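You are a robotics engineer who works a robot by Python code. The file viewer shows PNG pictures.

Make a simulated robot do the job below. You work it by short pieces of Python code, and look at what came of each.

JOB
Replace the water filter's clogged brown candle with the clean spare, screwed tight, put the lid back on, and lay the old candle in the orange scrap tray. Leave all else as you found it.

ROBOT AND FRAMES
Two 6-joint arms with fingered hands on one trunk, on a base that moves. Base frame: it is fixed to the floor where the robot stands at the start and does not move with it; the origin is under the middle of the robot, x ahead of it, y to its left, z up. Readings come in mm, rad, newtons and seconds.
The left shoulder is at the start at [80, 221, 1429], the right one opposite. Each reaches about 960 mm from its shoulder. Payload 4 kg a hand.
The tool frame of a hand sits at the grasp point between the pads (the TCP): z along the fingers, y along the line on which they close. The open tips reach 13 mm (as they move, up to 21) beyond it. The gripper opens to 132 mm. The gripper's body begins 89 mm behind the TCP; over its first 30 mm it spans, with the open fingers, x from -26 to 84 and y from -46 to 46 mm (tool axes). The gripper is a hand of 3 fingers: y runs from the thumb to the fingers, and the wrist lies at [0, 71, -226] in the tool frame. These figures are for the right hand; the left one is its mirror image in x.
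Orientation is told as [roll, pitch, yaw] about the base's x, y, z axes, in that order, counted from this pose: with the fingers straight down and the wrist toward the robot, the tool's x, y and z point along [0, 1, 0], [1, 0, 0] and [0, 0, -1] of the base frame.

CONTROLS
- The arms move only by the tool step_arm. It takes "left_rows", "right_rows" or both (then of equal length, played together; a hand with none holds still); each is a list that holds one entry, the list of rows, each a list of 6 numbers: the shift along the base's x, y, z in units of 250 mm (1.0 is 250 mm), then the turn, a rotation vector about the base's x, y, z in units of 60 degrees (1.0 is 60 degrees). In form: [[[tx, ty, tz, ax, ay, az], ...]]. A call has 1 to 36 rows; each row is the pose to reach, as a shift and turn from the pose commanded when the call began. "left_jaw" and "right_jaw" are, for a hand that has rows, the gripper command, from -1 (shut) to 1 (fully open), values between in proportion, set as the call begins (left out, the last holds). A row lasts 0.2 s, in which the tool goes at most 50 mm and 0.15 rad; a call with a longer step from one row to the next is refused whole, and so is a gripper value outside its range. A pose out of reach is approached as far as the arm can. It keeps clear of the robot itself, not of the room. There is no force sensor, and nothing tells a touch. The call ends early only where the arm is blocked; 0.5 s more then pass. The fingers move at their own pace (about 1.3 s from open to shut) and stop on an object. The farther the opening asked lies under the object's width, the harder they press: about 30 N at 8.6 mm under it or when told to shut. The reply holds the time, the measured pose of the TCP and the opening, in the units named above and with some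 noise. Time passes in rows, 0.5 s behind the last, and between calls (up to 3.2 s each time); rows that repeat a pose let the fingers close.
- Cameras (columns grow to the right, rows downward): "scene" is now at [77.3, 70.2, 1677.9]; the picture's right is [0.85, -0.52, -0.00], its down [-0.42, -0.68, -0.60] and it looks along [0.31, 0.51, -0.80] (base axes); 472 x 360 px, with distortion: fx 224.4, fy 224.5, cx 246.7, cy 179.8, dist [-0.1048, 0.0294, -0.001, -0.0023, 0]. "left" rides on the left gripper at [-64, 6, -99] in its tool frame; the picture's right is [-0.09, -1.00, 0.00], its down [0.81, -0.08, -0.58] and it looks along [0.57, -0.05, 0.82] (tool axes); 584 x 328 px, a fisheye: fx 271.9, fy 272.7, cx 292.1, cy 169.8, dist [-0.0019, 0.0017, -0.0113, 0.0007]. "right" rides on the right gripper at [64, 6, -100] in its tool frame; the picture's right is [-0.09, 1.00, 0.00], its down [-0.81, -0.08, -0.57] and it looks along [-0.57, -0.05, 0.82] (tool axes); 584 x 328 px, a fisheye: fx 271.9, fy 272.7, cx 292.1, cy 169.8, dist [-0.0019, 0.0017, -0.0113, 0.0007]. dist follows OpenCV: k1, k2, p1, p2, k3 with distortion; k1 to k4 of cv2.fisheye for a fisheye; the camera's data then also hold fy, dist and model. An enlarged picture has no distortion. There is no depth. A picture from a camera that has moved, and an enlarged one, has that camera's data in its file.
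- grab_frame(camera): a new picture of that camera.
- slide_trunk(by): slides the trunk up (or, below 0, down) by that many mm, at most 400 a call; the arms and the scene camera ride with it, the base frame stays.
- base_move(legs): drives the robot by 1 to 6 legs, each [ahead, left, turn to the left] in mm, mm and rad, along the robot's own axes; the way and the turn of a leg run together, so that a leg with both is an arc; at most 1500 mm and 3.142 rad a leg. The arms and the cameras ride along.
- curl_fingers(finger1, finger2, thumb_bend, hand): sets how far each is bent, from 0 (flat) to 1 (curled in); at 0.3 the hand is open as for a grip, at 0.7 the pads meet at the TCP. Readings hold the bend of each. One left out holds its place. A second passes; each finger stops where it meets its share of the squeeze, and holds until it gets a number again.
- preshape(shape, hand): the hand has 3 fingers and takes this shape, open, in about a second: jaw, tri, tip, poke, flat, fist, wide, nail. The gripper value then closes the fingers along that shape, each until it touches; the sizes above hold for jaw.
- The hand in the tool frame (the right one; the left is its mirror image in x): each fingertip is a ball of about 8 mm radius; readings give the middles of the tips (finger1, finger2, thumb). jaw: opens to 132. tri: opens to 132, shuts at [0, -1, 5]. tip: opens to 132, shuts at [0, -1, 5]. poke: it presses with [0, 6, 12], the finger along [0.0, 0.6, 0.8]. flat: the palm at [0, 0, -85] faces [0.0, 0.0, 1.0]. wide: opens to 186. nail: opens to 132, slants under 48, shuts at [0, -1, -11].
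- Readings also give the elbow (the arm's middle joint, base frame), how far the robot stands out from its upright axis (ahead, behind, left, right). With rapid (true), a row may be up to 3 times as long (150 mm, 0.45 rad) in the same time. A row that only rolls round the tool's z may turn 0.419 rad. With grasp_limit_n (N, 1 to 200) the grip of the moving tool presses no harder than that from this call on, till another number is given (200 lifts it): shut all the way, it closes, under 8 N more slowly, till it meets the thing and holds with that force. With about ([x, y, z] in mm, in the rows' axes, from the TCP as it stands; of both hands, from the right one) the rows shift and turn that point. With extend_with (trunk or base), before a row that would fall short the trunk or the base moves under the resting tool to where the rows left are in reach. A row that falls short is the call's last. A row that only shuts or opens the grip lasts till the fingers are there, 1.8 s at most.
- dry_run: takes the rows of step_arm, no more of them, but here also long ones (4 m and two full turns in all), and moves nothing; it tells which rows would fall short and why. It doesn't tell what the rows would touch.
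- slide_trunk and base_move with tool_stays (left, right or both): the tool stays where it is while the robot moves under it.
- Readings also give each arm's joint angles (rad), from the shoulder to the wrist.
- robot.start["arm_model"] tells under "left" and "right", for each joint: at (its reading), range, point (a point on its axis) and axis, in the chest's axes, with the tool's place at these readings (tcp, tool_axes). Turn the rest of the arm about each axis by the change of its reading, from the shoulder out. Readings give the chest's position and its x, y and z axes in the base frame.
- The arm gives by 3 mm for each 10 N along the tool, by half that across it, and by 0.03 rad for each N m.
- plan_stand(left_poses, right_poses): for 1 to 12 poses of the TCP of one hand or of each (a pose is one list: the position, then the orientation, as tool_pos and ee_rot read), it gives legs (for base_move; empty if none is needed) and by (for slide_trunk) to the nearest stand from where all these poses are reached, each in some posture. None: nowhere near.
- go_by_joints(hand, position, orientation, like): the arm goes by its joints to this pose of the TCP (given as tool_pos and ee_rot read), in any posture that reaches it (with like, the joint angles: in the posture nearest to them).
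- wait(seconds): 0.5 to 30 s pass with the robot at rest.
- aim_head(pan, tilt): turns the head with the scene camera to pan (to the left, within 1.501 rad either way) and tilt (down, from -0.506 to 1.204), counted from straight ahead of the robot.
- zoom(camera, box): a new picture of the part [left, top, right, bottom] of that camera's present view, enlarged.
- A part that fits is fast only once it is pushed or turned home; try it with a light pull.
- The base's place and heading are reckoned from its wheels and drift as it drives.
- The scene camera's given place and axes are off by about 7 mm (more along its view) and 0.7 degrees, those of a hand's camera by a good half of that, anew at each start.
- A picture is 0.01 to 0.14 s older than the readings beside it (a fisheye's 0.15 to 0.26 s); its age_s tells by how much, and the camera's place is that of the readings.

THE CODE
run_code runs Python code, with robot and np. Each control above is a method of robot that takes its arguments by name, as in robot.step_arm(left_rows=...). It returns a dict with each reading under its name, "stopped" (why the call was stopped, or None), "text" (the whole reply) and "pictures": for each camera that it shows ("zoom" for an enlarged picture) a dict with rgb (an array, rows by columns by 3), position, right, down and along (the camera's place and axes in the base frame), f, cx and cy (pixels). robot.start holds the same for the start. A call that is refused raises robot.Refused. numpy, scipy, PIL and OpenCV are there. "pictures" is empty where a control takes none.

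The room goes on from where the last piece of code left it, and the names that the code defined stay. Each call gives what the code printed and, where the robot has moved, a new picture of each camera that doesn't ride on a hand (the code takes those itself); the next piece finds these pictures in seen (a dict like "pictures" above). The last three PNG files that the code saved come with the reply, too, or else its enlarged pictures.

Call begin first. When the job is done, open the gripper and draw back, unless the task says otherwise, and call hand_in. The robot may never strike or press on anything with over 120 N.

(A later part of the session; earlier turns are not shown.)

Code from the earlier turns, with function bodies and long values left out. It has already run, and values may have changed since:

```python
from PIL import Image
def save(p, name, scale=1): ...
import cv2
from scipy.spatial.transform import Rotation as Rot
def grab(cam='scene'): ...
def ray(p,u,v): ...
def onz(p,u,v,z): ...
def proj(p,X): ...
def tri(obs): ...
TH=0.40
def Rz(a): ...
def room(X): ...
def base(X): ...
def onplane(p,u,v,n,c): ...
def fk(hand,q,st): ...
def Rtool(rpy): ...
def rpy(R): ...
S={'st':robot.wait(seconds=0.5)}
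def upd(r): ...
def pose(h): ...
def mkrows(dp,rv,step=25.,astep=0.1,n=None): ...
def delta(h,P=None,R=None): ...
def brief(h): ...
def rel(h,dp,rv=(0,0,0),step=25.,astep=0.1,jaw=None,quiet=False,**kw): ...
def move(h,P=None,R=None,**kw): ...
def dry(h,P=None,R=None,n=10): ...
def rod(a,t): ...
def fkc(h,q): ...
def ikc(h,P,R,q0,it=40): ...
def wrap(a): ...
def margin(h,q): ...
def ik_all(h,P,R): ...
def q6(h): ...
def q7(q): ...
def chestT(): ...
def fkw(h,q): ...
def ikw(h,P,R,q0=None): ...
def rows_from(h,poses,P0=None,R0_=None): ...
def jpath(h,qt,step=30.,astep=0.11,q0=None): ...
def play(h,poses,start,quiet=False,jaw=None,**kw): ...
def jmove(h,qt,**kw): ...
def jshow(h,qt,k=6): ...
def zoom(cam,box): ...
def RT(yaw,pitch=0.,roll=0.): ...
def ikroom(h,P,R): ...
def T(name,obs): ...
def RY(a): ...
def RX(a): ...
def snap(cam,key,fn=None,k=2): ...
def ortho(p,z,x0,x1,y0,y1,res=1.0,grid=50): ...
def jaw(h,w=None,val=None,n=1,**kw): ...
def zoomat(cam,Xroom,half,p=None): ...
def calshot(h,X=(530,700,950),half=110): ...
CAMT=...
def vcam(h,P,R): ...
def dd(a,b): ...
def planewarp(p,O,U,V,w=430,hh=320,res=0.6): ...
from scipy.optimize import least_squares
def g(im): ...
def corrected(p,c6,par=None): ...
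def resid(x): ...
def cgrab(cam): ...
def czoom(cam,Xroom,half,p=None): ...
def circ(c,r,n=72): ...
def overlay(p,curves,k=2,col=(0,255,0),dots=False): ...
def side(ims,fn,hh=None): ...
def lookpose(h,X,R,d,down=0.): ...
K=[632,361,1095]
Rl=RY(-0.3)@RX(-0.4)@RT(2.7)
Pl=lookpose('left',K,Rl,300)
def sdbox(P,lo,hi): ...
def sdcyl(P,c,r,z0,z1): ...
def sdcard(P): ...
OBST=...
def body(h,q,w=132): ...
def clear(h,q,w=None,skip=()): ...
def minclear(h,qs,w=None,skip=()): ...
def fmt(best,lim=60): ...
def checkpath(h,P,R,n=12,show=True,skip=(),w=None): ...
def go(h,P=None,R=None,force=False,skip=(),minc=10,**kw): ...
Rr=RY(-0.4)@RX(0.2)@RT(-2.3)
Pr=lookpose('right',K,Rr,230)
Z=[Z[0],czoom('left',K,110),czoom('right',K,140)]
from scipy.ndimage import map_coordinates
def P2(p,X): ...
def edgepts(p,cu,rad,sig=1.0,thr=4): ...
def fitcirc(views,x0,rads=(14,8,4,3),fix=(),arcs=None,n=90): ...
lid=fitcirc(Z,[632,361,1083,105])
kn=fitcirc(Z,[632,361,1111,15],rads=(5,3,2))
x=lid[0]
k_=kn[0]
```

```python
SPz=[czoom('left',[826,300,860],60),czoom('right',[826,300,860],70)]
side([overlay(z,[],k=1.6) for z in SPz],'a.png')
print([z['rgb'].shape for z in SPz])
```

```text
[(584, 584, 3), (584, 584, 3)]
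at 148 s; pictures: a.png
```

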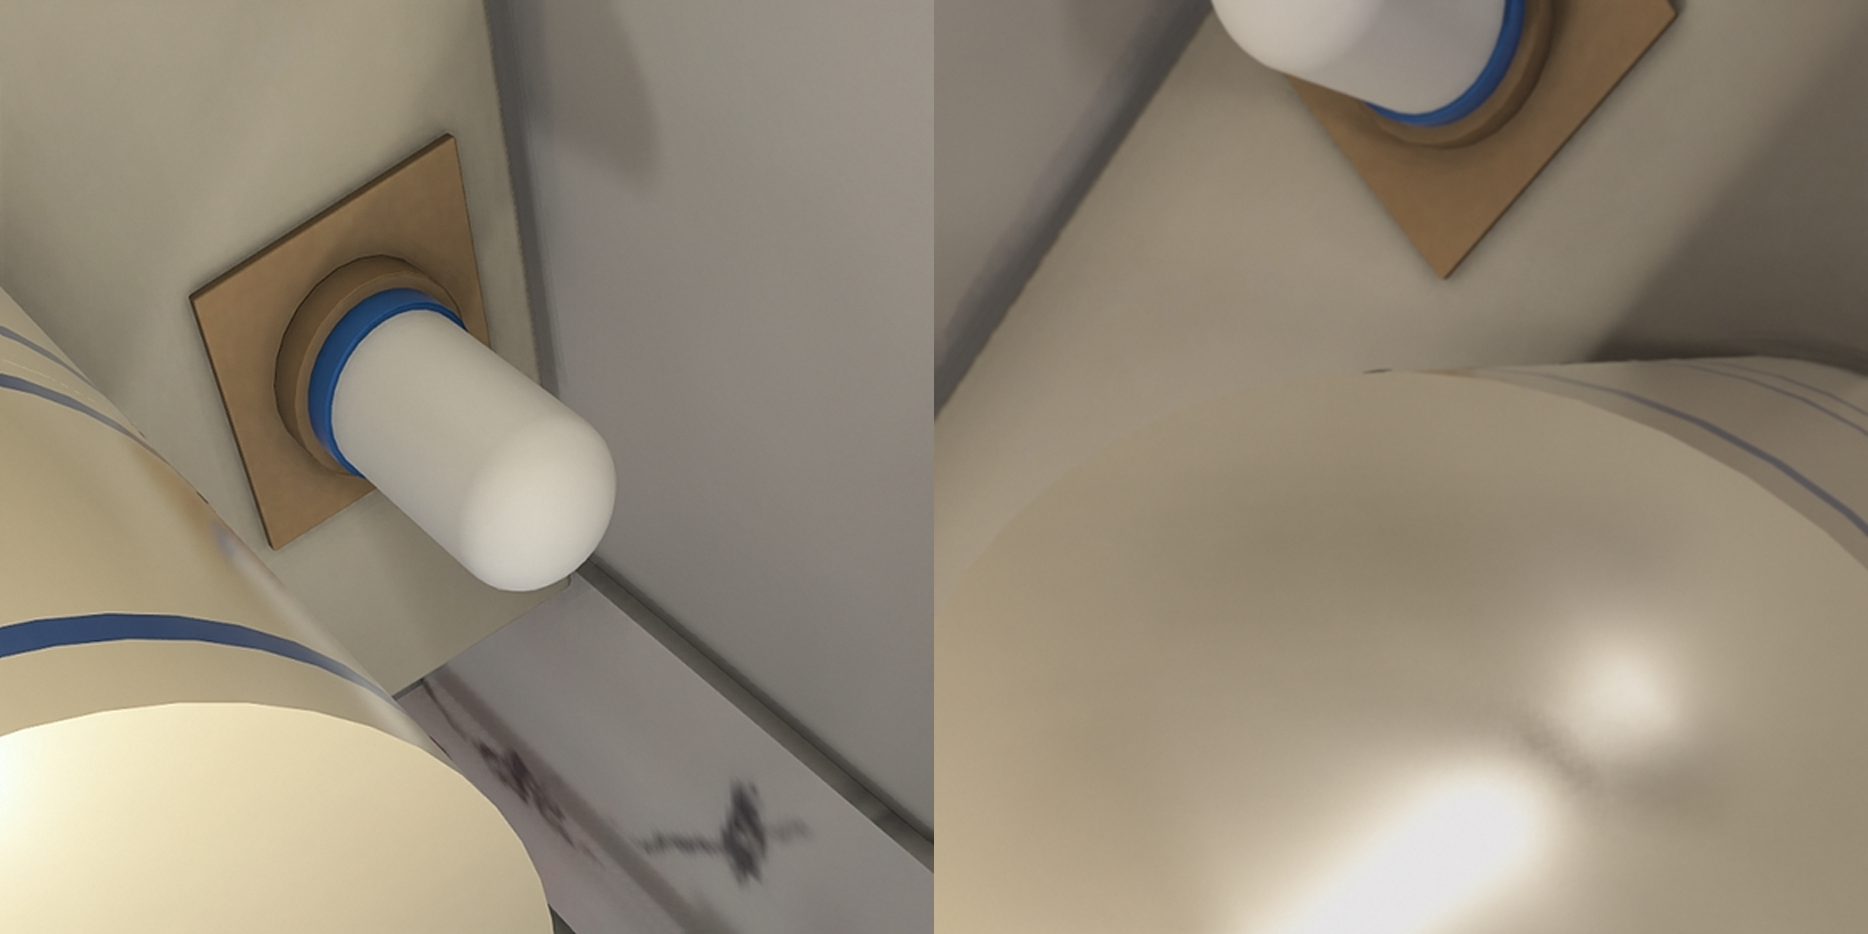

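```python
T('standFL',[(SPz[0],193,299,1.6),(SPz[1],1444-934,278,1.6)])
T('standFR',[(SPz[0],274,549,1.6),(SPz[1],1676-934,14,1.6)])
go('left',[520,620,1190],RY(-0.3)@RX(-0.4)@RT(2.7))
LIDC=np.array([629.3,360.0]); RK=RT(-2.5)
jaw('right',62)
go('right',[LIDC[0],LIDC[1],1145],RK); upd(robot.wait(seconds=0.5)); brief('right')
Z=[czoom('left',[629,360,1110],60),czoom('right',[629,360,1110],140)]
side([overlay(z,[circ([629.3,360,1114],14,24),[629.3,360,1114]],k=1.5) for z in Z],'a.png')
```

```text
standFL [787.1 343.8 802.7] [0.5, 0.5]
standFR [787.9 254.6 803.3] [0.4, 0.4]
  path margin 0.25 q [ 0.32 -0.01  2.16  0.88 -1.35  2.59] clear {}
left room [ 519.2  622.2 1188.4] rpy(room) [0.231 0.443 2.697] w 131.8 q [0.321, -0.021, 0.0, 2.173, 0.876, -1.342, 2.594] elb [ 102.  642. 1203.] stop None
right w 61.7 bend [0.52, 0.52, 0.51] tips [[13.0, 36.9, 4.9], [-12.0, 39.2, 5.0], [-0.2, -39.3, 4.0]] None
  path margin 0.21 q [-0.26  0.44  1.59  0.25 -1.37  2.79] clear {'shelf': (40, 'wrist'), 'filt': (46, 'tip')}
right room [ 629.3  359.1 1144.4] rpy(room) [ 0.003  0.003 -2.497] w 61.4 q [-0.255, 0.422, 0.0, 1.614, 0.253, -1.381, 2.78] elb [ 256.  237. 1249.] stop None
right room [ 629.6  359.1 1144.4] rpy(room) [ 0.003  0.003 -2.497] w 61.4 q [-0.255, 0.422, 0.0, 1.614, 0.255, -1.379, 2.78] elb [ 256.  237. 1249.] stop None
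at 154 s; pictures: scene, a.png
```

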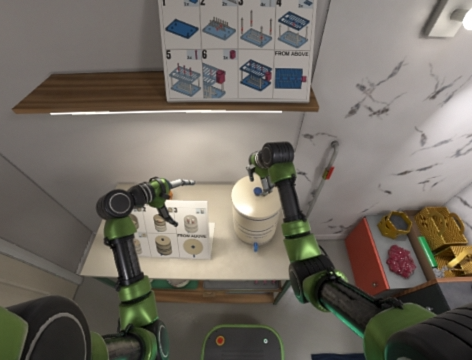

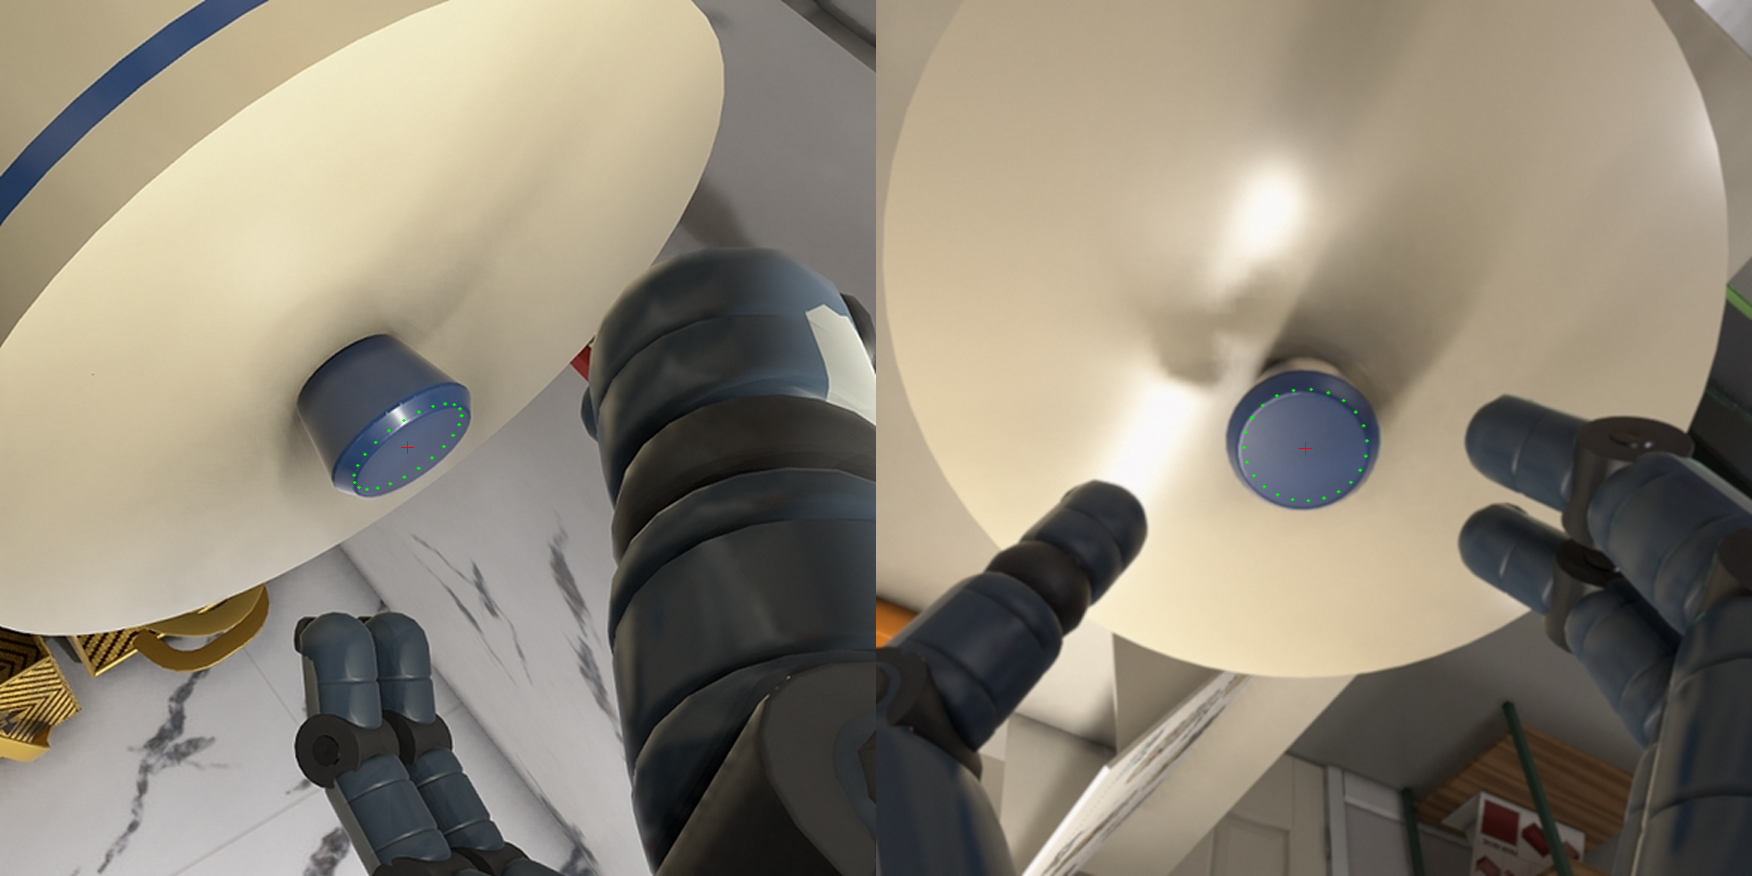

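```python
go('right',[LIDC[0],LIDC[1],1106],RK,skip=('filt',),step=10)
jaw('right',val=-1,n=3,grasp_limit_n=25); brief('right')
LIDGRASP=pose('right'); print(room(LIDGRASP[0]))
rel('right',[0,0,12],step=3)
Z=[czoom('left',[629,360,1090],110),czoom('scene',[629,360,1050],40)]
side([overlay(z,[circ([629.3,360,1084.5],105)],k=1.5) for z in Z],'a.png'); print(S['st']['right_fingertips'])
```

```text
path margin 0.22 q [-0.26  0.41  1.52  0.26 -1.27  2.76] clear {'shelf': (43, 'wrist')}
right room [ 629.6  361.5 1104.7] rpy(room) [ 0.002  0.    -2.504] w 61.4 q [-0.26, 0.391, 0.0, 1.543, 0.251, -1.279, 2.768] elb [ 243.  235. 1246.] stop None
right w 28.9 bend [0.61, 0.61, 0.62] tips [[11.7, 23.5, 5.5], [-11.5, 23.0, 5.0], [0.4, -22.7, 4.0]] None
right room [ 629.9  361.4 1104.9] rpy(room) [ 0.002  0.002 -2.504] w 28.9 q [-0.26, 0.391, 0.0, 1.543, 0.253, -1.279, 2.766] elb [ 243.  235. 1246.] stop None
[ 629.876  361.447 1104.9  ]
right room [ 629.9  361.2 1114.4] rpy(room) [ 0.002  0.    -2.504] w 27.7 q [-0.26, 0.398, 0.0, 1.564, 0.25, -1.306, 2.775] elb [ 250.  238. 1247.] stop None
[[11.4, 20.8, 4.9], [-12.7, 17.4, 5.0], [0.0, -21.1, 3.3]]
at 159 s; pictures: scene, a.png
```

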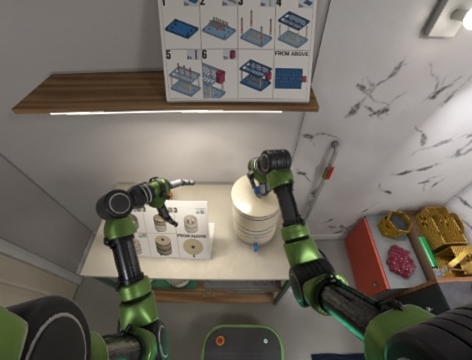

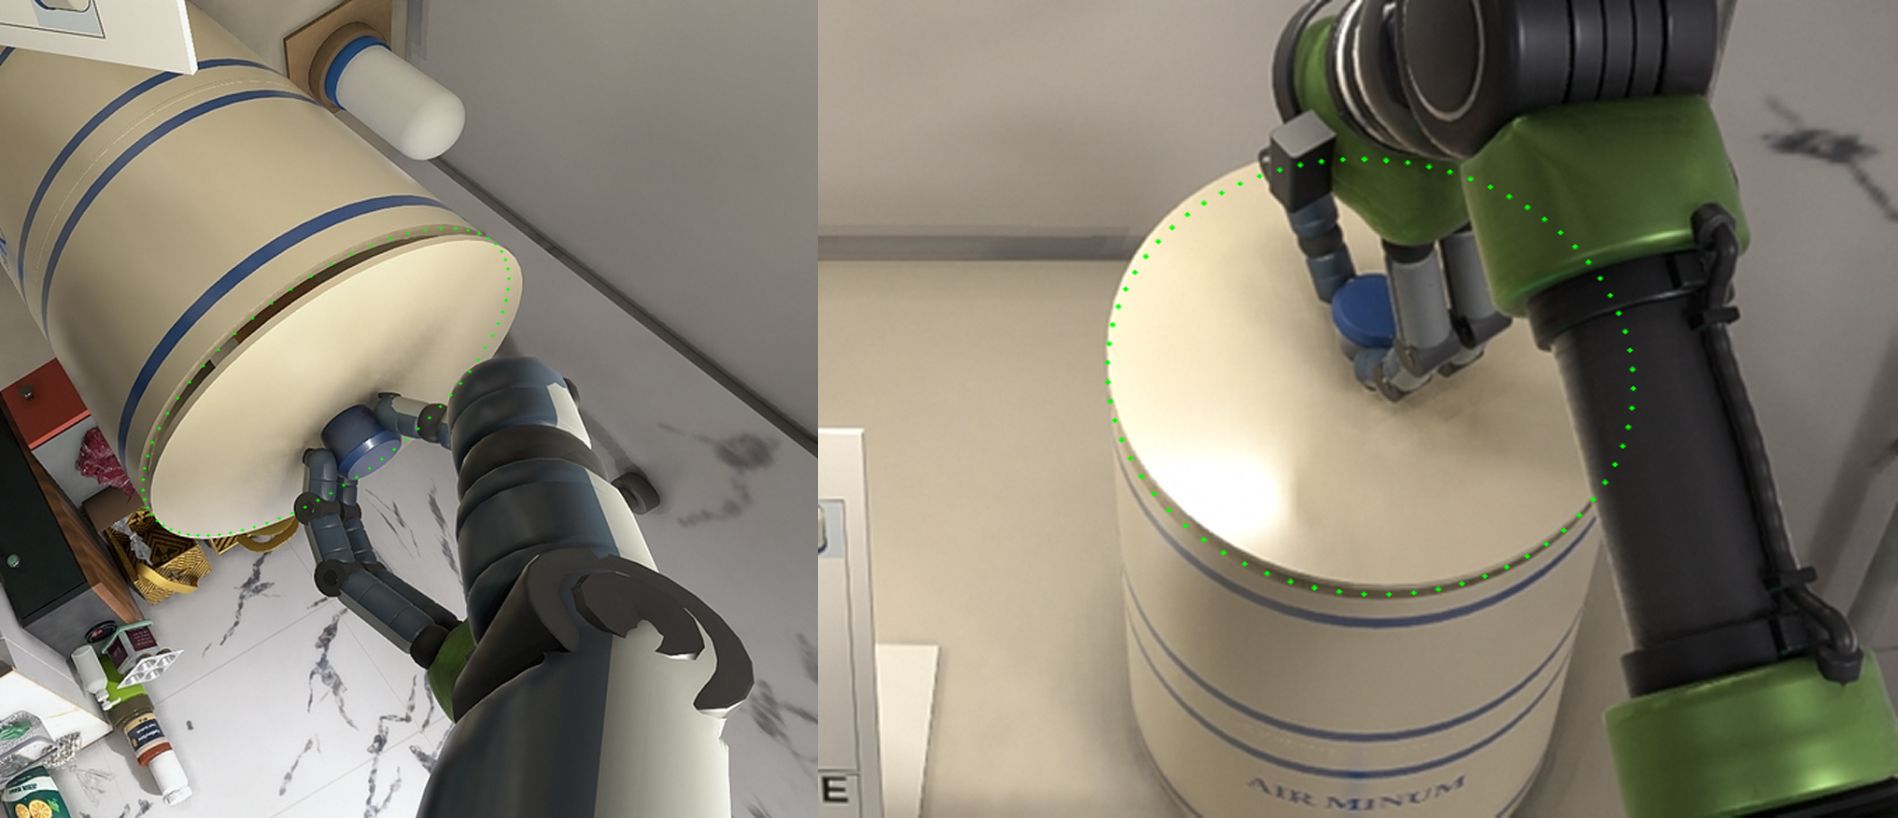

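```python
rel('right',[0,0,28],step=5)
upd(robot.wait(seconds=0.5)); print(S['st']['right_fingertips'],S['st']['right_width'])
Z=[czoom('left',[629,360,1100],110),czoom('right',[629,360,1130],160)]
side([overlay(z,[circ([629.3,360,1081],105),circ([629.3,360,1122],105)],k=1.5) for z in Z],'a.png')
```

```text
right room [ 628.8  359.2 1146. ] rpy(room) [ 0.002  0.    -2.504] w 27.7 q [-0.26, 0.422, 0.0, 1.62, 0.246, -1.382, 2.794] elb [ 255.  239. 1252.] stop None
[[11.4, 20.8, 4.9], [-12.7, 17.4, 5.0], [0.0, -21.1, 3.3]] 27.7
at 161 s; pictures: scene, a.png
```

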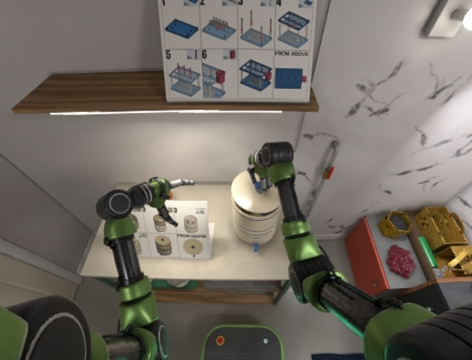

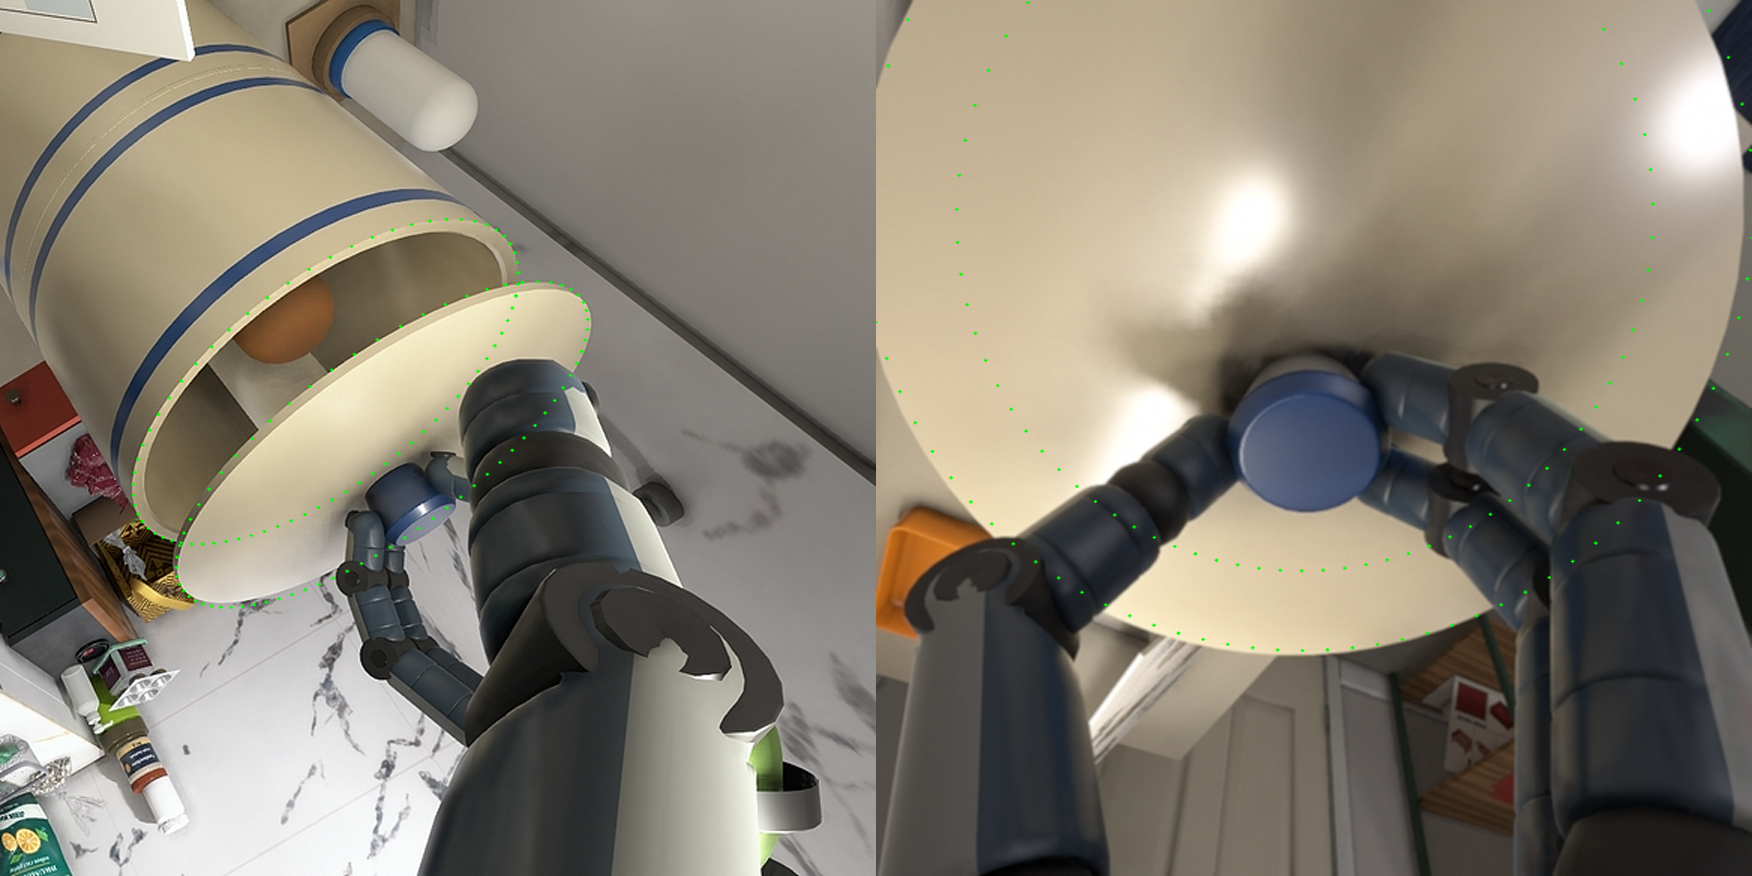

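```python
LIDSPOT=np.array([428,236])
go('right',[412,222,1146],RK,step=15)
go('right',[412,222,900],RK,step=15)
print(S['st']['right_fingertips'],S['st']['right_width'])
print(ikroom('left',[380,520,900],RX(-0.7)@RT(2.9)),ikroom('left',[380,520,900],RX(-0.7)@RT(2.4)))
robot.aim_head(pan=0,tilt=1.0); z=czoom('scene',[600,340,1000],45); save(z,'a.png',2.5)
```

```text
path margin 0.21 q [ 0.03 -0.15  2.34  0.41 -1.61  2.61] clear {'shelf': (55, 'wrist'), 'filt': (47, 'tip')}
right room [ 409.5  222.1 1147.9] rpy(room) [-0.004 -0.001 -2.497] w 28.2 q [0.033, -0.154, 0.0, 2.36, 0.421, -1.625, 2.611] elb [  52.  190. 1199.] stop None
  path margin 0.26 q [ 0.03 -0.24  1.69  0.52 -0.94  2.27] clear {}
right room [411.9 221.4 899.8] rpy(room) [-0.002 -0.003 -2.497] w 28.2 q [0.038, -0.244, 0.0, 1.695, 0.529, -0.948, 2.253] elb [  19.  192. 1203.] stop None
[[11.8, 19.0, 4.7], [-12.4, 17.5, 4.0], [0.2, -22.1, 3.1]] 28.2
[(array([ 0.205, -0.288,  1.531,  1.174, -0.901,  2.343]), 0.66), (array([ 0.205, -0.288,  1.531, -1.968,  0.901, -0.799]), 0.86)] [(array([ 0.28 , -0.209,  1.401,  1.359, -1.236,  1.792]), 0.77), (array([ 0.28 , -0.209,  1.401, -1.782,  1.236, -1.35 ]), 0.77)]
at 171 s; pictures: scene, a.png
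```

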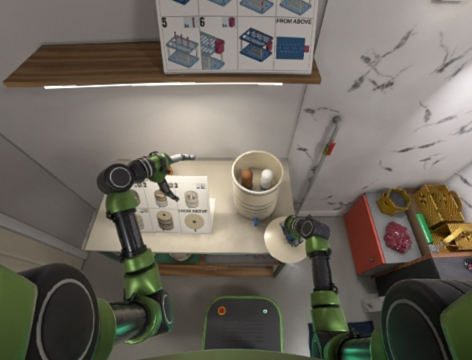

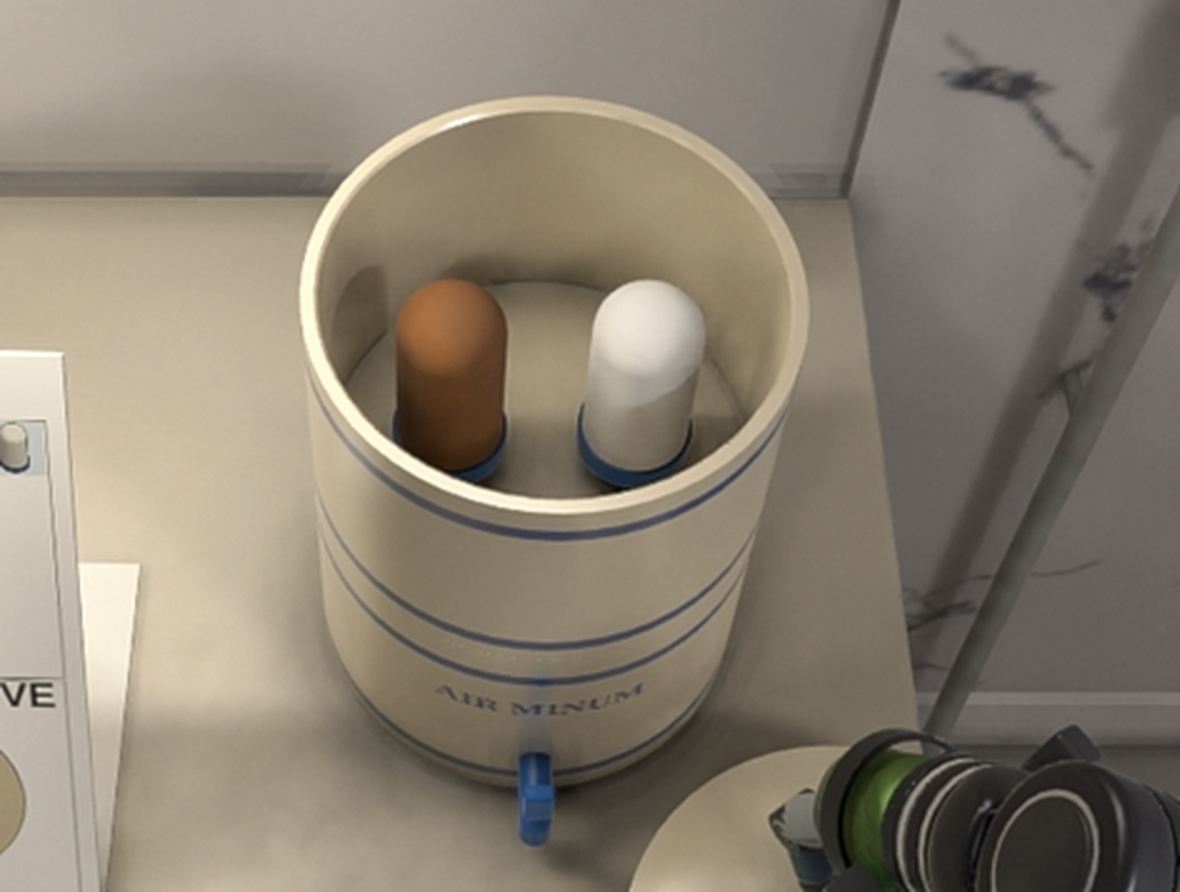

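```python
go('right',[412,222,1060],RK,step=15)
Rl=RX(-1.3)@RT(2.9)
go('left',[360,620,1120],RX(-0.6)@RT(2.8))
go('left',[330,520,930],Rl); upd(robot.wait(seconds=0.5))
z=czoom('left',[412,222,1035],110); print(room(z['position']))
side([overlay(z,[circ([412,222,1036],105)],k=1.5),overlay(z['full'],[])],'a.png',700)
```

```text
path margin 0.41 q [ 0.03 -0.24  2.16  0.42 -1.36  2.5 ] clear {}
right room [ 411.9  221.9 1058.2] rpy(room) [ 0.     0.006 -2.508] w 28.2 q [0.031, -0.25, 0.0, 2.162, 0.426, -1.346, 2.496] elb [  14.  190. 1204.] stop None
  path margin 0.33 q [ 0.56 -0.3   2.23  0.99 -1.57  2.66] clear {}
left room [ 360.6  617.6 1121.2] rpy(room) [0.573 0.193 2.859] w 131.8 q [0.564, -0.314, 0.0, 2.244, 0.997, -1.566, 2.66] elb [   8.  591. 1210.] stop None
  path margin 0.37 q [ 0.55 -0.2   1.15  1.6  -1.43  2.17] clear {}
left room [329.5 520.9 927.6] rpy(room) [1.291 0.228 3.074] w 131.8 q [0.548, -0.206, 0.0, 1.15, 1.6, -1.431, 2.162] elb [  42.  612. 1201.] stop None
[344.187 633.011 893.259]
at 178 s; pictures: scene, a.png
```

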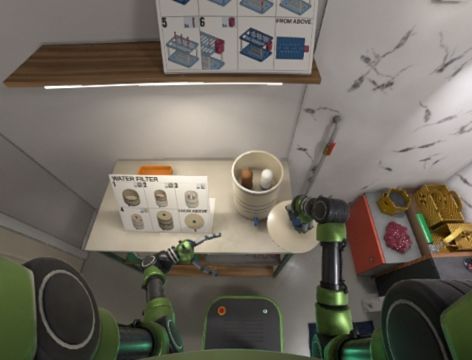

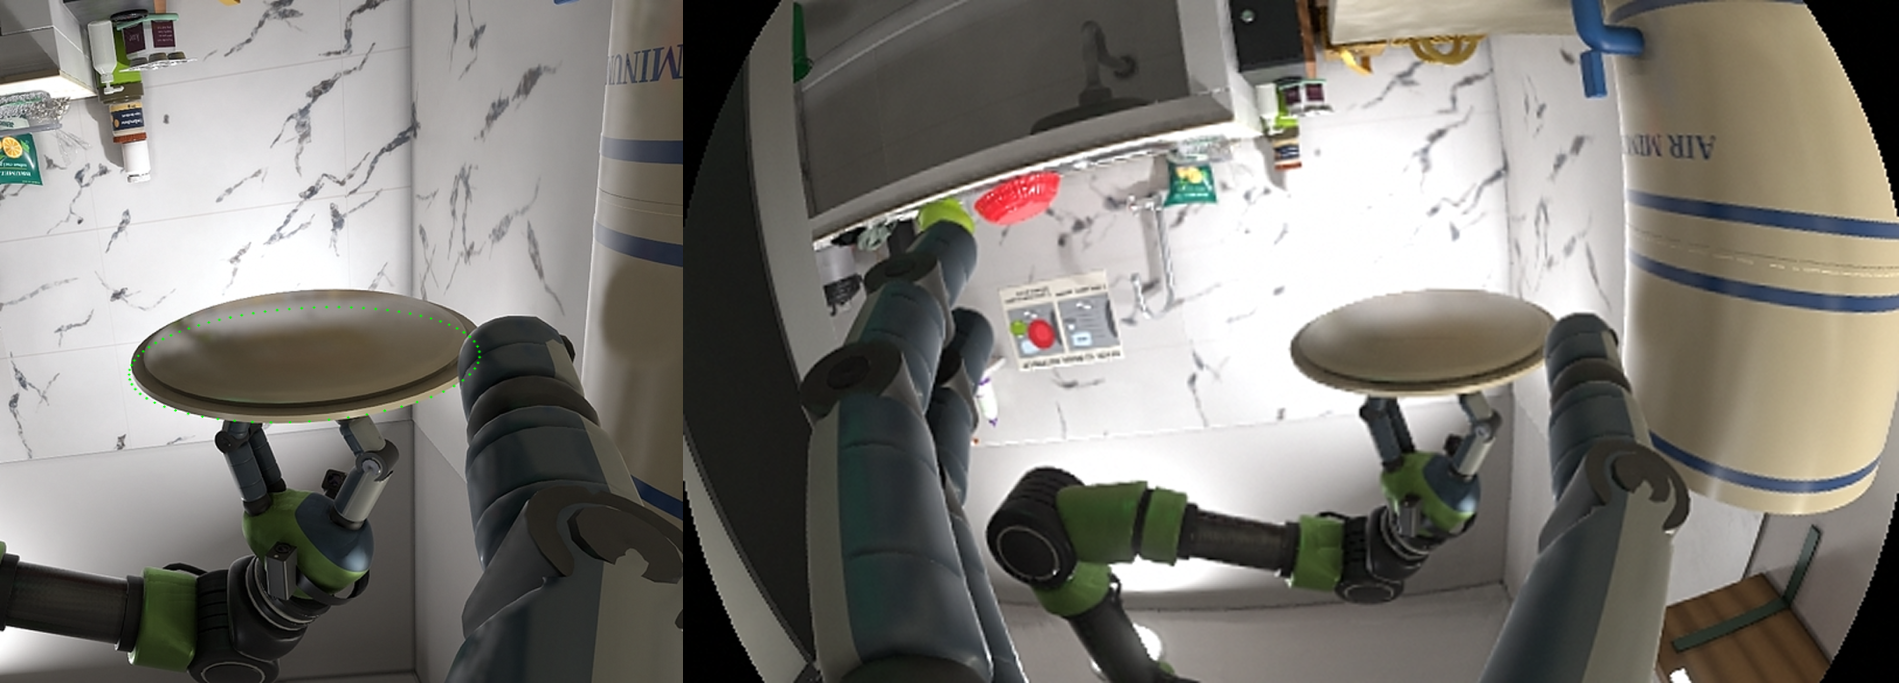

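```python
go('right',[412,222,860],RK,step=15); go('right',[426,234,850],RK,step=8)
go('left',[340,540,900],RX(-0.85)@RT(2.9)); upd(robot.wait(seconds=0.5))
z=czoom('left',[426,234,825],80); print(room(z['position']))
z2=czoom('scene',[450,260,825],40)
side([overlay(z,[circ([426,234,826.5],105),circ([426,234,800],97)],k=1.5),overlay(z2,[circ([426,234,826.5],105)])],'a.png',800)
```

```text
path margin 0.45 q [ 0.02 -0.21  1.54  0.57 -0.84  2.19] clear {'table': (49, 'tip')}
right room [411.5 222.9 861.3] rpy(room) [ 0.002 -0.006 -2.499] w 27.9 q [0.024, -0.216, 0.0, 1.555, 0.56, -0.845, 2.194] elb [  31.  193. 1206.] stop None
  path margin 0.78 q [-0.02 -0.16  1.47  0.56 -0.79  2.22] clear {'table': (39, 'tip'), 'filt': (58, 'kn')}
right room [427.2 233.9 850.1] rpy(room) [-0.003  0.006 -2.498] w 27.9 q [-0.009, -0.171, 0.0, 1.478, 0.574, -0.796, 2.201] elb [  47.  189. 1203.] stop None
  path margin 0.6 q [ 0.44 -0.32  1.47  1.3  -1.14  2.19] clear {}
left room [340.5 540.6 900.3] rpy(room) [0.843 0.183 2.976] w 131.8 q [0.443, -0.321, 0.0, 1.471, 1.307, -1.154, 2.183] elb [   0.  598. 1211.] stop None
[353.19  655.829 918.573]
at 185 s; pictures: scene, a.png
```

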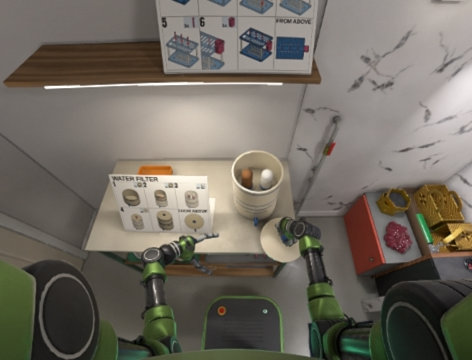

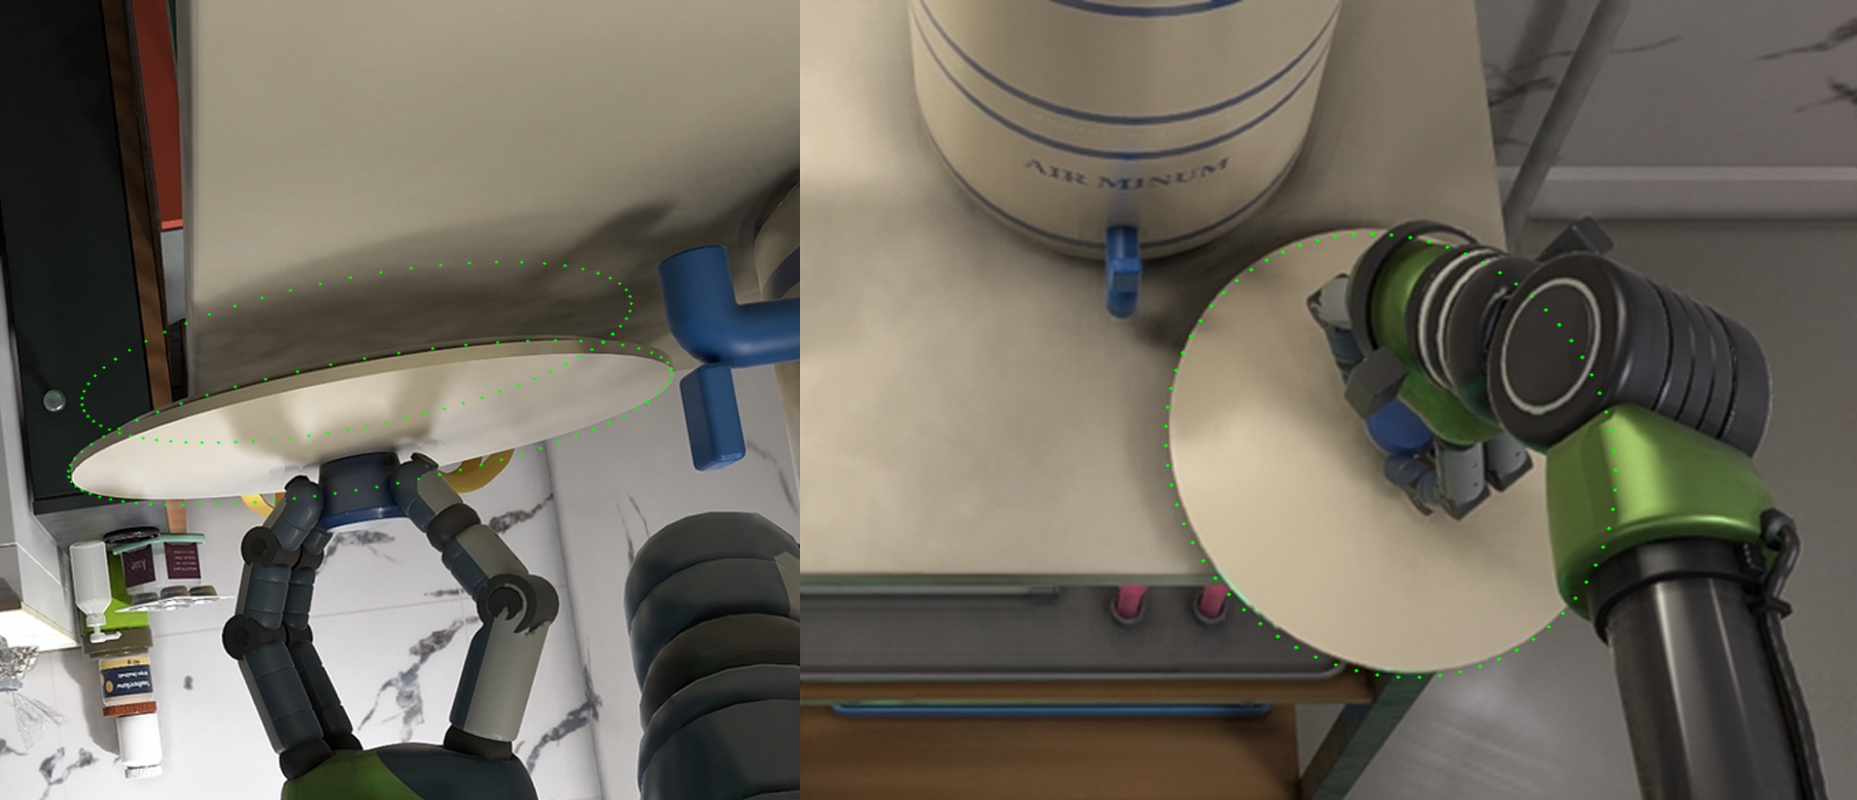

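```python
go('right',[432,238,845],RK,step=4); go('right',[432,238,833],RK,step=2); upd(robot.wait(seconds=0.5)); brief('right'); print(S['st']['right_fingertips'])
z=czoom('left',[432,238,815],80)
side([overlay(z,[circ([432,238,810],105),circ([432,238,800],97)],k=2)],'a.png')
```

```text
path margin 0.78 q [-0.03 -0.14  1.43  0.56 -0.78  2.22] clear {'table': (35, 'tip'), 'filt': (50, 'kn')}
right room [431.8 238.8 844.1] rpy(room) [ 0.004  0.    -2.498] w 27.8 q [-0.028, -0.15, 0.0, 1.44, 0.562, -0.77, 2.213] elb [  53.  188. 1202.] stop None
  path margin 0.78 q [-0.03 -0.13  1.38  0.58 -0.74  2.19] clear {'table': (22, 'tip'), 'filt': (50, 'kn')}
right room [433.6 237.4 832.7] rpy(room) [ 0.004  0.    -2.498] w 27.9 q [-0.028, -0.134, 0.0, 1.391, 0.581, -0.744, 2.187] elb [  62.  189. 1201.] stop None
right room [433.4 237.4 832.4] rpy(room) [-0.003  0.002 -2.499] w 28.0 q [-0.023, -0.133, 0.0, 1.388, 0.59, -0.747, 2.18] elb [  61.  188. 1202.] stop None
[[11.6, 20.5, 3.8], [-11.7, 15.5, 4.8], [0.2, -22.1, 3.1]]
at 188 s; pictures: scene, a.png
```

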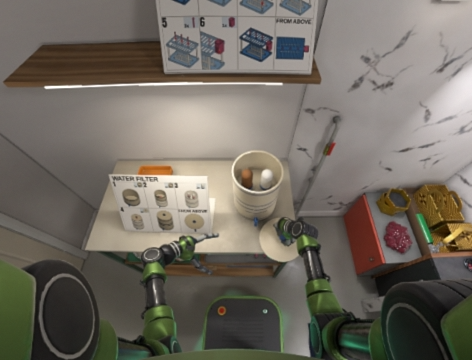

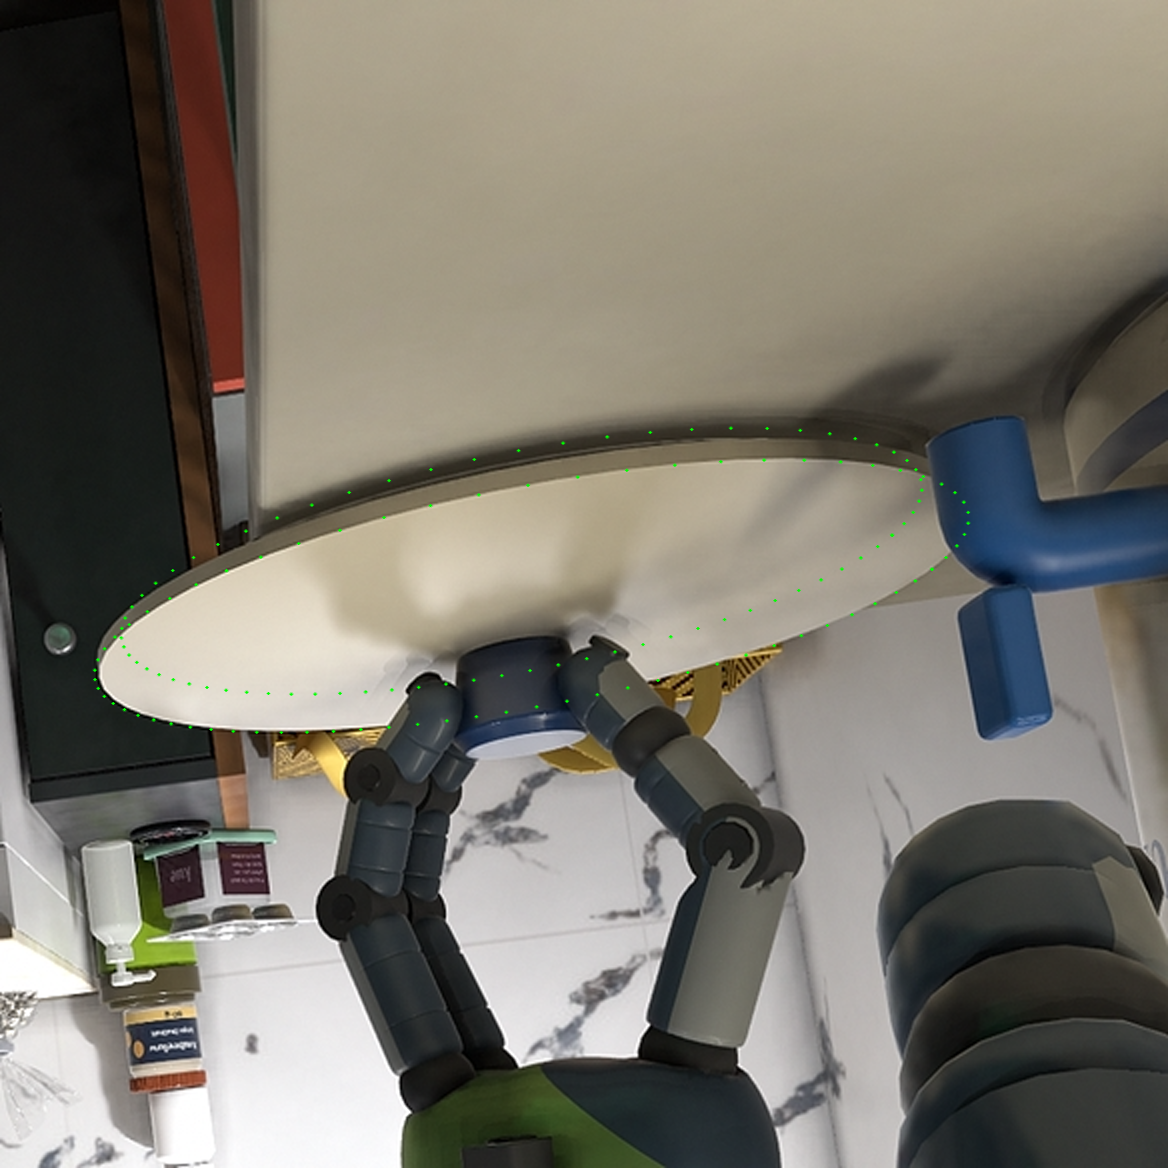

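```python
rel('right',[0,0,-1]); jaw('right',65,n=2); 
rel('right',[0,0,50],step=10)
z=czoom('right',[432,238,815],160); lidT=fitcirc([z,czoom('left',[432,238,815],80)],[432,238,810,105],fix=(3,)); print(lidT)
OBST['lid']=lambda P:np.minimum(sdcyl(P,[433,238],105,797,815),sdcyl(P,[433,238],18,797,841))
go('right',[440,230,1170],RK); jaw('right',132)
go('left',[360,600,1150],RX(-0.5)@RT(2.8))
K=[629,375,1030]
Rr=RY(-0.3)@RX(-0.15)@RT(-2.3); Pr=lookpose('right',K,Rr,270); print(Pr)
Rl=RY(-0.3)@RX(0.0)@RT(2.6); Pl=lookpose('left',K,Rl,300); print(Pl)
go('right',Pr,Rr); upd(robot.wait(seconds=0.7)); zr=czoom('right',K,130)
zs=czoom('scene',[629,360,1040],30)
go('right',[520,200,1190],RK)
go('left',Pl,Rl); upd(robot.wait(seconds=0.7)); zl=czoom('left',K,120)
Z=[zs,zl,zr]
side([overlay(z,[circ([629.3,360,1081],105)],k=1.2) for z in Z],'a.png')
```

```text
right room [433.4 237.4 832.3] rpy(room) [-0.003  0.002 -2.499] w 28.0 q [-0.023, -0.133, 0.0, 1.388, 0.592, -0.747, 2.18] elb [  61.  188. 1202.] stop None
right w 64.4 bend [0.51, 0.5, 0.5] tips [[11.7, 40.5, 5.3], [-11.6, 40.4, 4.5], [0.1, -40.8, 4.6]] None
right room [432.5 238.5 882.7] rpy(room) [-0.003  0.001 -2.499] w 64.5 q [-0.021, -0.18, 0.0, 1.585, 0.517, -0.878, 2.286] elb [  45.  191. 1202.] stop None
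(array([433.904, 236.988, 809.287, 105.   ]), 0.28, [61, 79])
  path margin 0.26 q [-0.   -0.03  2.3   0.4  -1.68  2.66] clear {'filt': (46, 'kn'), 'lid': (57, 'tip')}
right room [ 440.1  229.3 1166.9] rpy(room) [-0.003  0.001 -2.499] w 64.5 q [0.009, -0.042, 0.0, 2.314, 0.408, -1.676, 2.655] elb [  95.  190. 1201.] stop None
right w 131.6 bend [0.3, 0.3, 0.3] tips [[12.6, 73.7, 5.2], [-11.8, 74.3, 5.5], [0.5, -75.5, 3.8]] None
  path margin 0.2 q [ 0.43 -0.31  2.37  0.86 -1.55  2.78] clear {}
left room [ 358.7  599.2 1150. ] rpy(room) [0.473 0.16  2.844] w 131.8 q [0.426, -0.333, 0.0, 2.389, 0.853, -1.543, 2.775] elb [  -2.  597. 1211.] stop None
[ 649.905  328.386 1172.36 ]
[ 630.886  471.327 1184.456]
  path margin 0.3 q [-0.26  0.36  1.74  0.19 -1.28  2.48] clear {}
right room [ 648.2  330.8 1177.3] rpy(room) [ 0.325  0.084 -2.315] w 131.7 q [-0.269, 0.349, 0.0, 1.77, 0.176, -1.299, 2.494] elb [ 233.  234. 1239.] stop None
  path margin 0.29 q [ 0.07  0.2   2.09  0.44 -1.72  2.62] clear {}
right room [ 518.4  197.  1188.4] rpy(room) [-0.001  0.002 -2.495] w 131.7 q [0.087, 0.188, 0.0, 2.108, 0.454, -1.721, 2.606] elb [ 180.  180. 1218.] stop None
  path margin 0.11 q [-0.27  0.28  1.86  0.13 -1.18  2.83] clear {}
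left room [ 632.9  475.2 1183. ] rpy(room) [-0.157  0.254  2.578] w 131.8 q [-0.265, 0.274, 0.0, 1.874, 0.127, -1.19, 2.826] elb [ 207.  592. 1229.] stop None
at 207 s; pictures: scene, a.png
```

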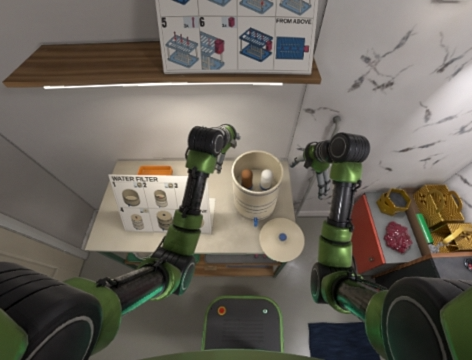

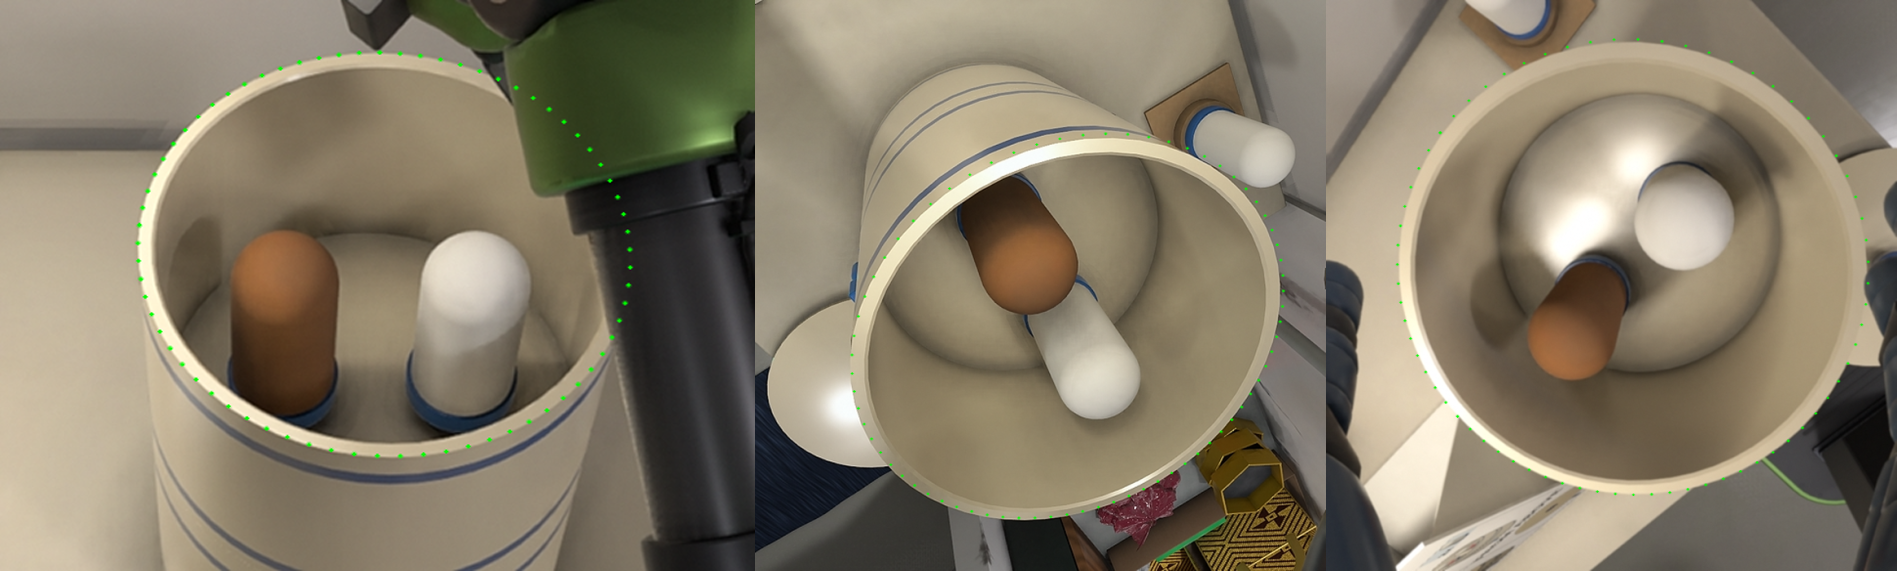

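```python
def capsil(p,c,r,ax=(0,0,1),L=60,n=40):
    # c: centre of the top sphere (room), ax: unit vector from foot to top
    o=room(p['position']); c=np.array(c,float); ax=np.array(ax,float); ax/=np.linalg.norm(ax)
    v=o-c; D=np.linalg.norm(v); v/=D
    u=ax-v*(ax@v); u/=np.linalg.norm(u); w=np.cross(v,u)
    cc=c+v*r*r/D; rr=r*np.sqrt(1-r*r/D/D)
    a=np.linspace(-1.45,1.45,n); arc=cc+rr*(np.cos(a)[:,None]*u+np.sin(a)[:,None]*w)
    vv=o-c-ax*((o-c)@ax); Dv=np.linalg.norm(vv); vv/=Dv; ww=np.cross(ax,vv); cs_=r/max(Dv,r*1.01); sn=np.sqrt(1-cs_**2)
    t=np.linspace(3,L,n//2)[:,None]
    return [arc,c+r*(cs_*vv+sn*ww)-t*ax,c+r*(cs_*vv-sn*ww)-t*ax]
def fitcurves(views,fn,x0,rads=(12,7,4,3),fix=(),prior=None,thr=3):
    x=np.array(x0,float); free=[i for i in range(len(x)) if i not in fix]
    for rad in rads:
        E=[[edgepts(p,cu,rad,thr=thr) for cu in fn(p,x)] for p in views]
        def f(y):
            xx=x.copy(); xx[free]=y; o=[]
            for p,es in zip(views,E):
                for cu,e in zip(fn(p,xx),es):
                    if e:
                        uv=P2(p,cu); o+=[(uv[i]-q)@nn for i,q,nn in e]
            if prior is not None: o+=list((xx-np.array(x0))/np.array(prior))
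            return np.array(o)
        s=least_squares(f,x[free],loss='cauchy',f_scale=max(0.7,rad/5)); x[free]=s.x
    return x,round(float(np.median(np.abs(s.fun))),2),[sum(len(e) for e in es) for es in E]
k=571/584; ks=571/357
b0=T('brown',[(zs,286,281,ks),(zl,1026-755,263,k),(zr,1572-1326,336,k)])
w0=T('white',[(zs,476,281,ks),(zl,1097-755,375,k),(zr,1684-1326,221,k)])
s0=T('spare',[(zl,1267-755,157,k),(SPz[0],540,505,1.6)])
capf=lambda p,x:capsil(p,x[:3],x[3],L=50)
B=fitcurves(Z,capf,[*b0,22.5],rads=(6,4,3)); Wt=fitcurves(Z,capf,[*w0,22.5],rads=(6,4,3)); Sp=fitcurves([zl,SPz[0],SPz[1]],capf,[*s0,22.5],rads=(6,4,3))
print(B,Wt,Sp,sep='\n')
rim=fitcirc(Z,[629.3,360,1081,98],rads=(8,5,3)); print(rim)
side([overlay(z,capf(z,B[0])+capf(z,Wt[0])+capf(z,Sp[0])+[circ(rim[0][:3],rim[0][3])],k=1.2) for z in Z],'a.png')
```

```text
brown [ 627.9  402.1 1049.7] [1.4, 1.6, 0.4]
white [ 629.   318.2 1050. ] [1.2, 1.3, 0.1]
spare [832.5 298.5 907.3] [0.7, 0.7]
(array([ 627.28 ,  401.904, 1049.745,   23.839]), 0.4, [80, 80, 80])
(array([ 628.237,  318.227, 1048.708,   23.941]), 0.58, [78, 80, 80])
(array([831.686, 299.115, 902.593,  24.032]), 0.48, [80, 80, 29])
(array([ 628.245,  360.356, 1080.141,   97.688]), 0.72, [80, 90, 88])
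at 207 s; pictures: a.png
```

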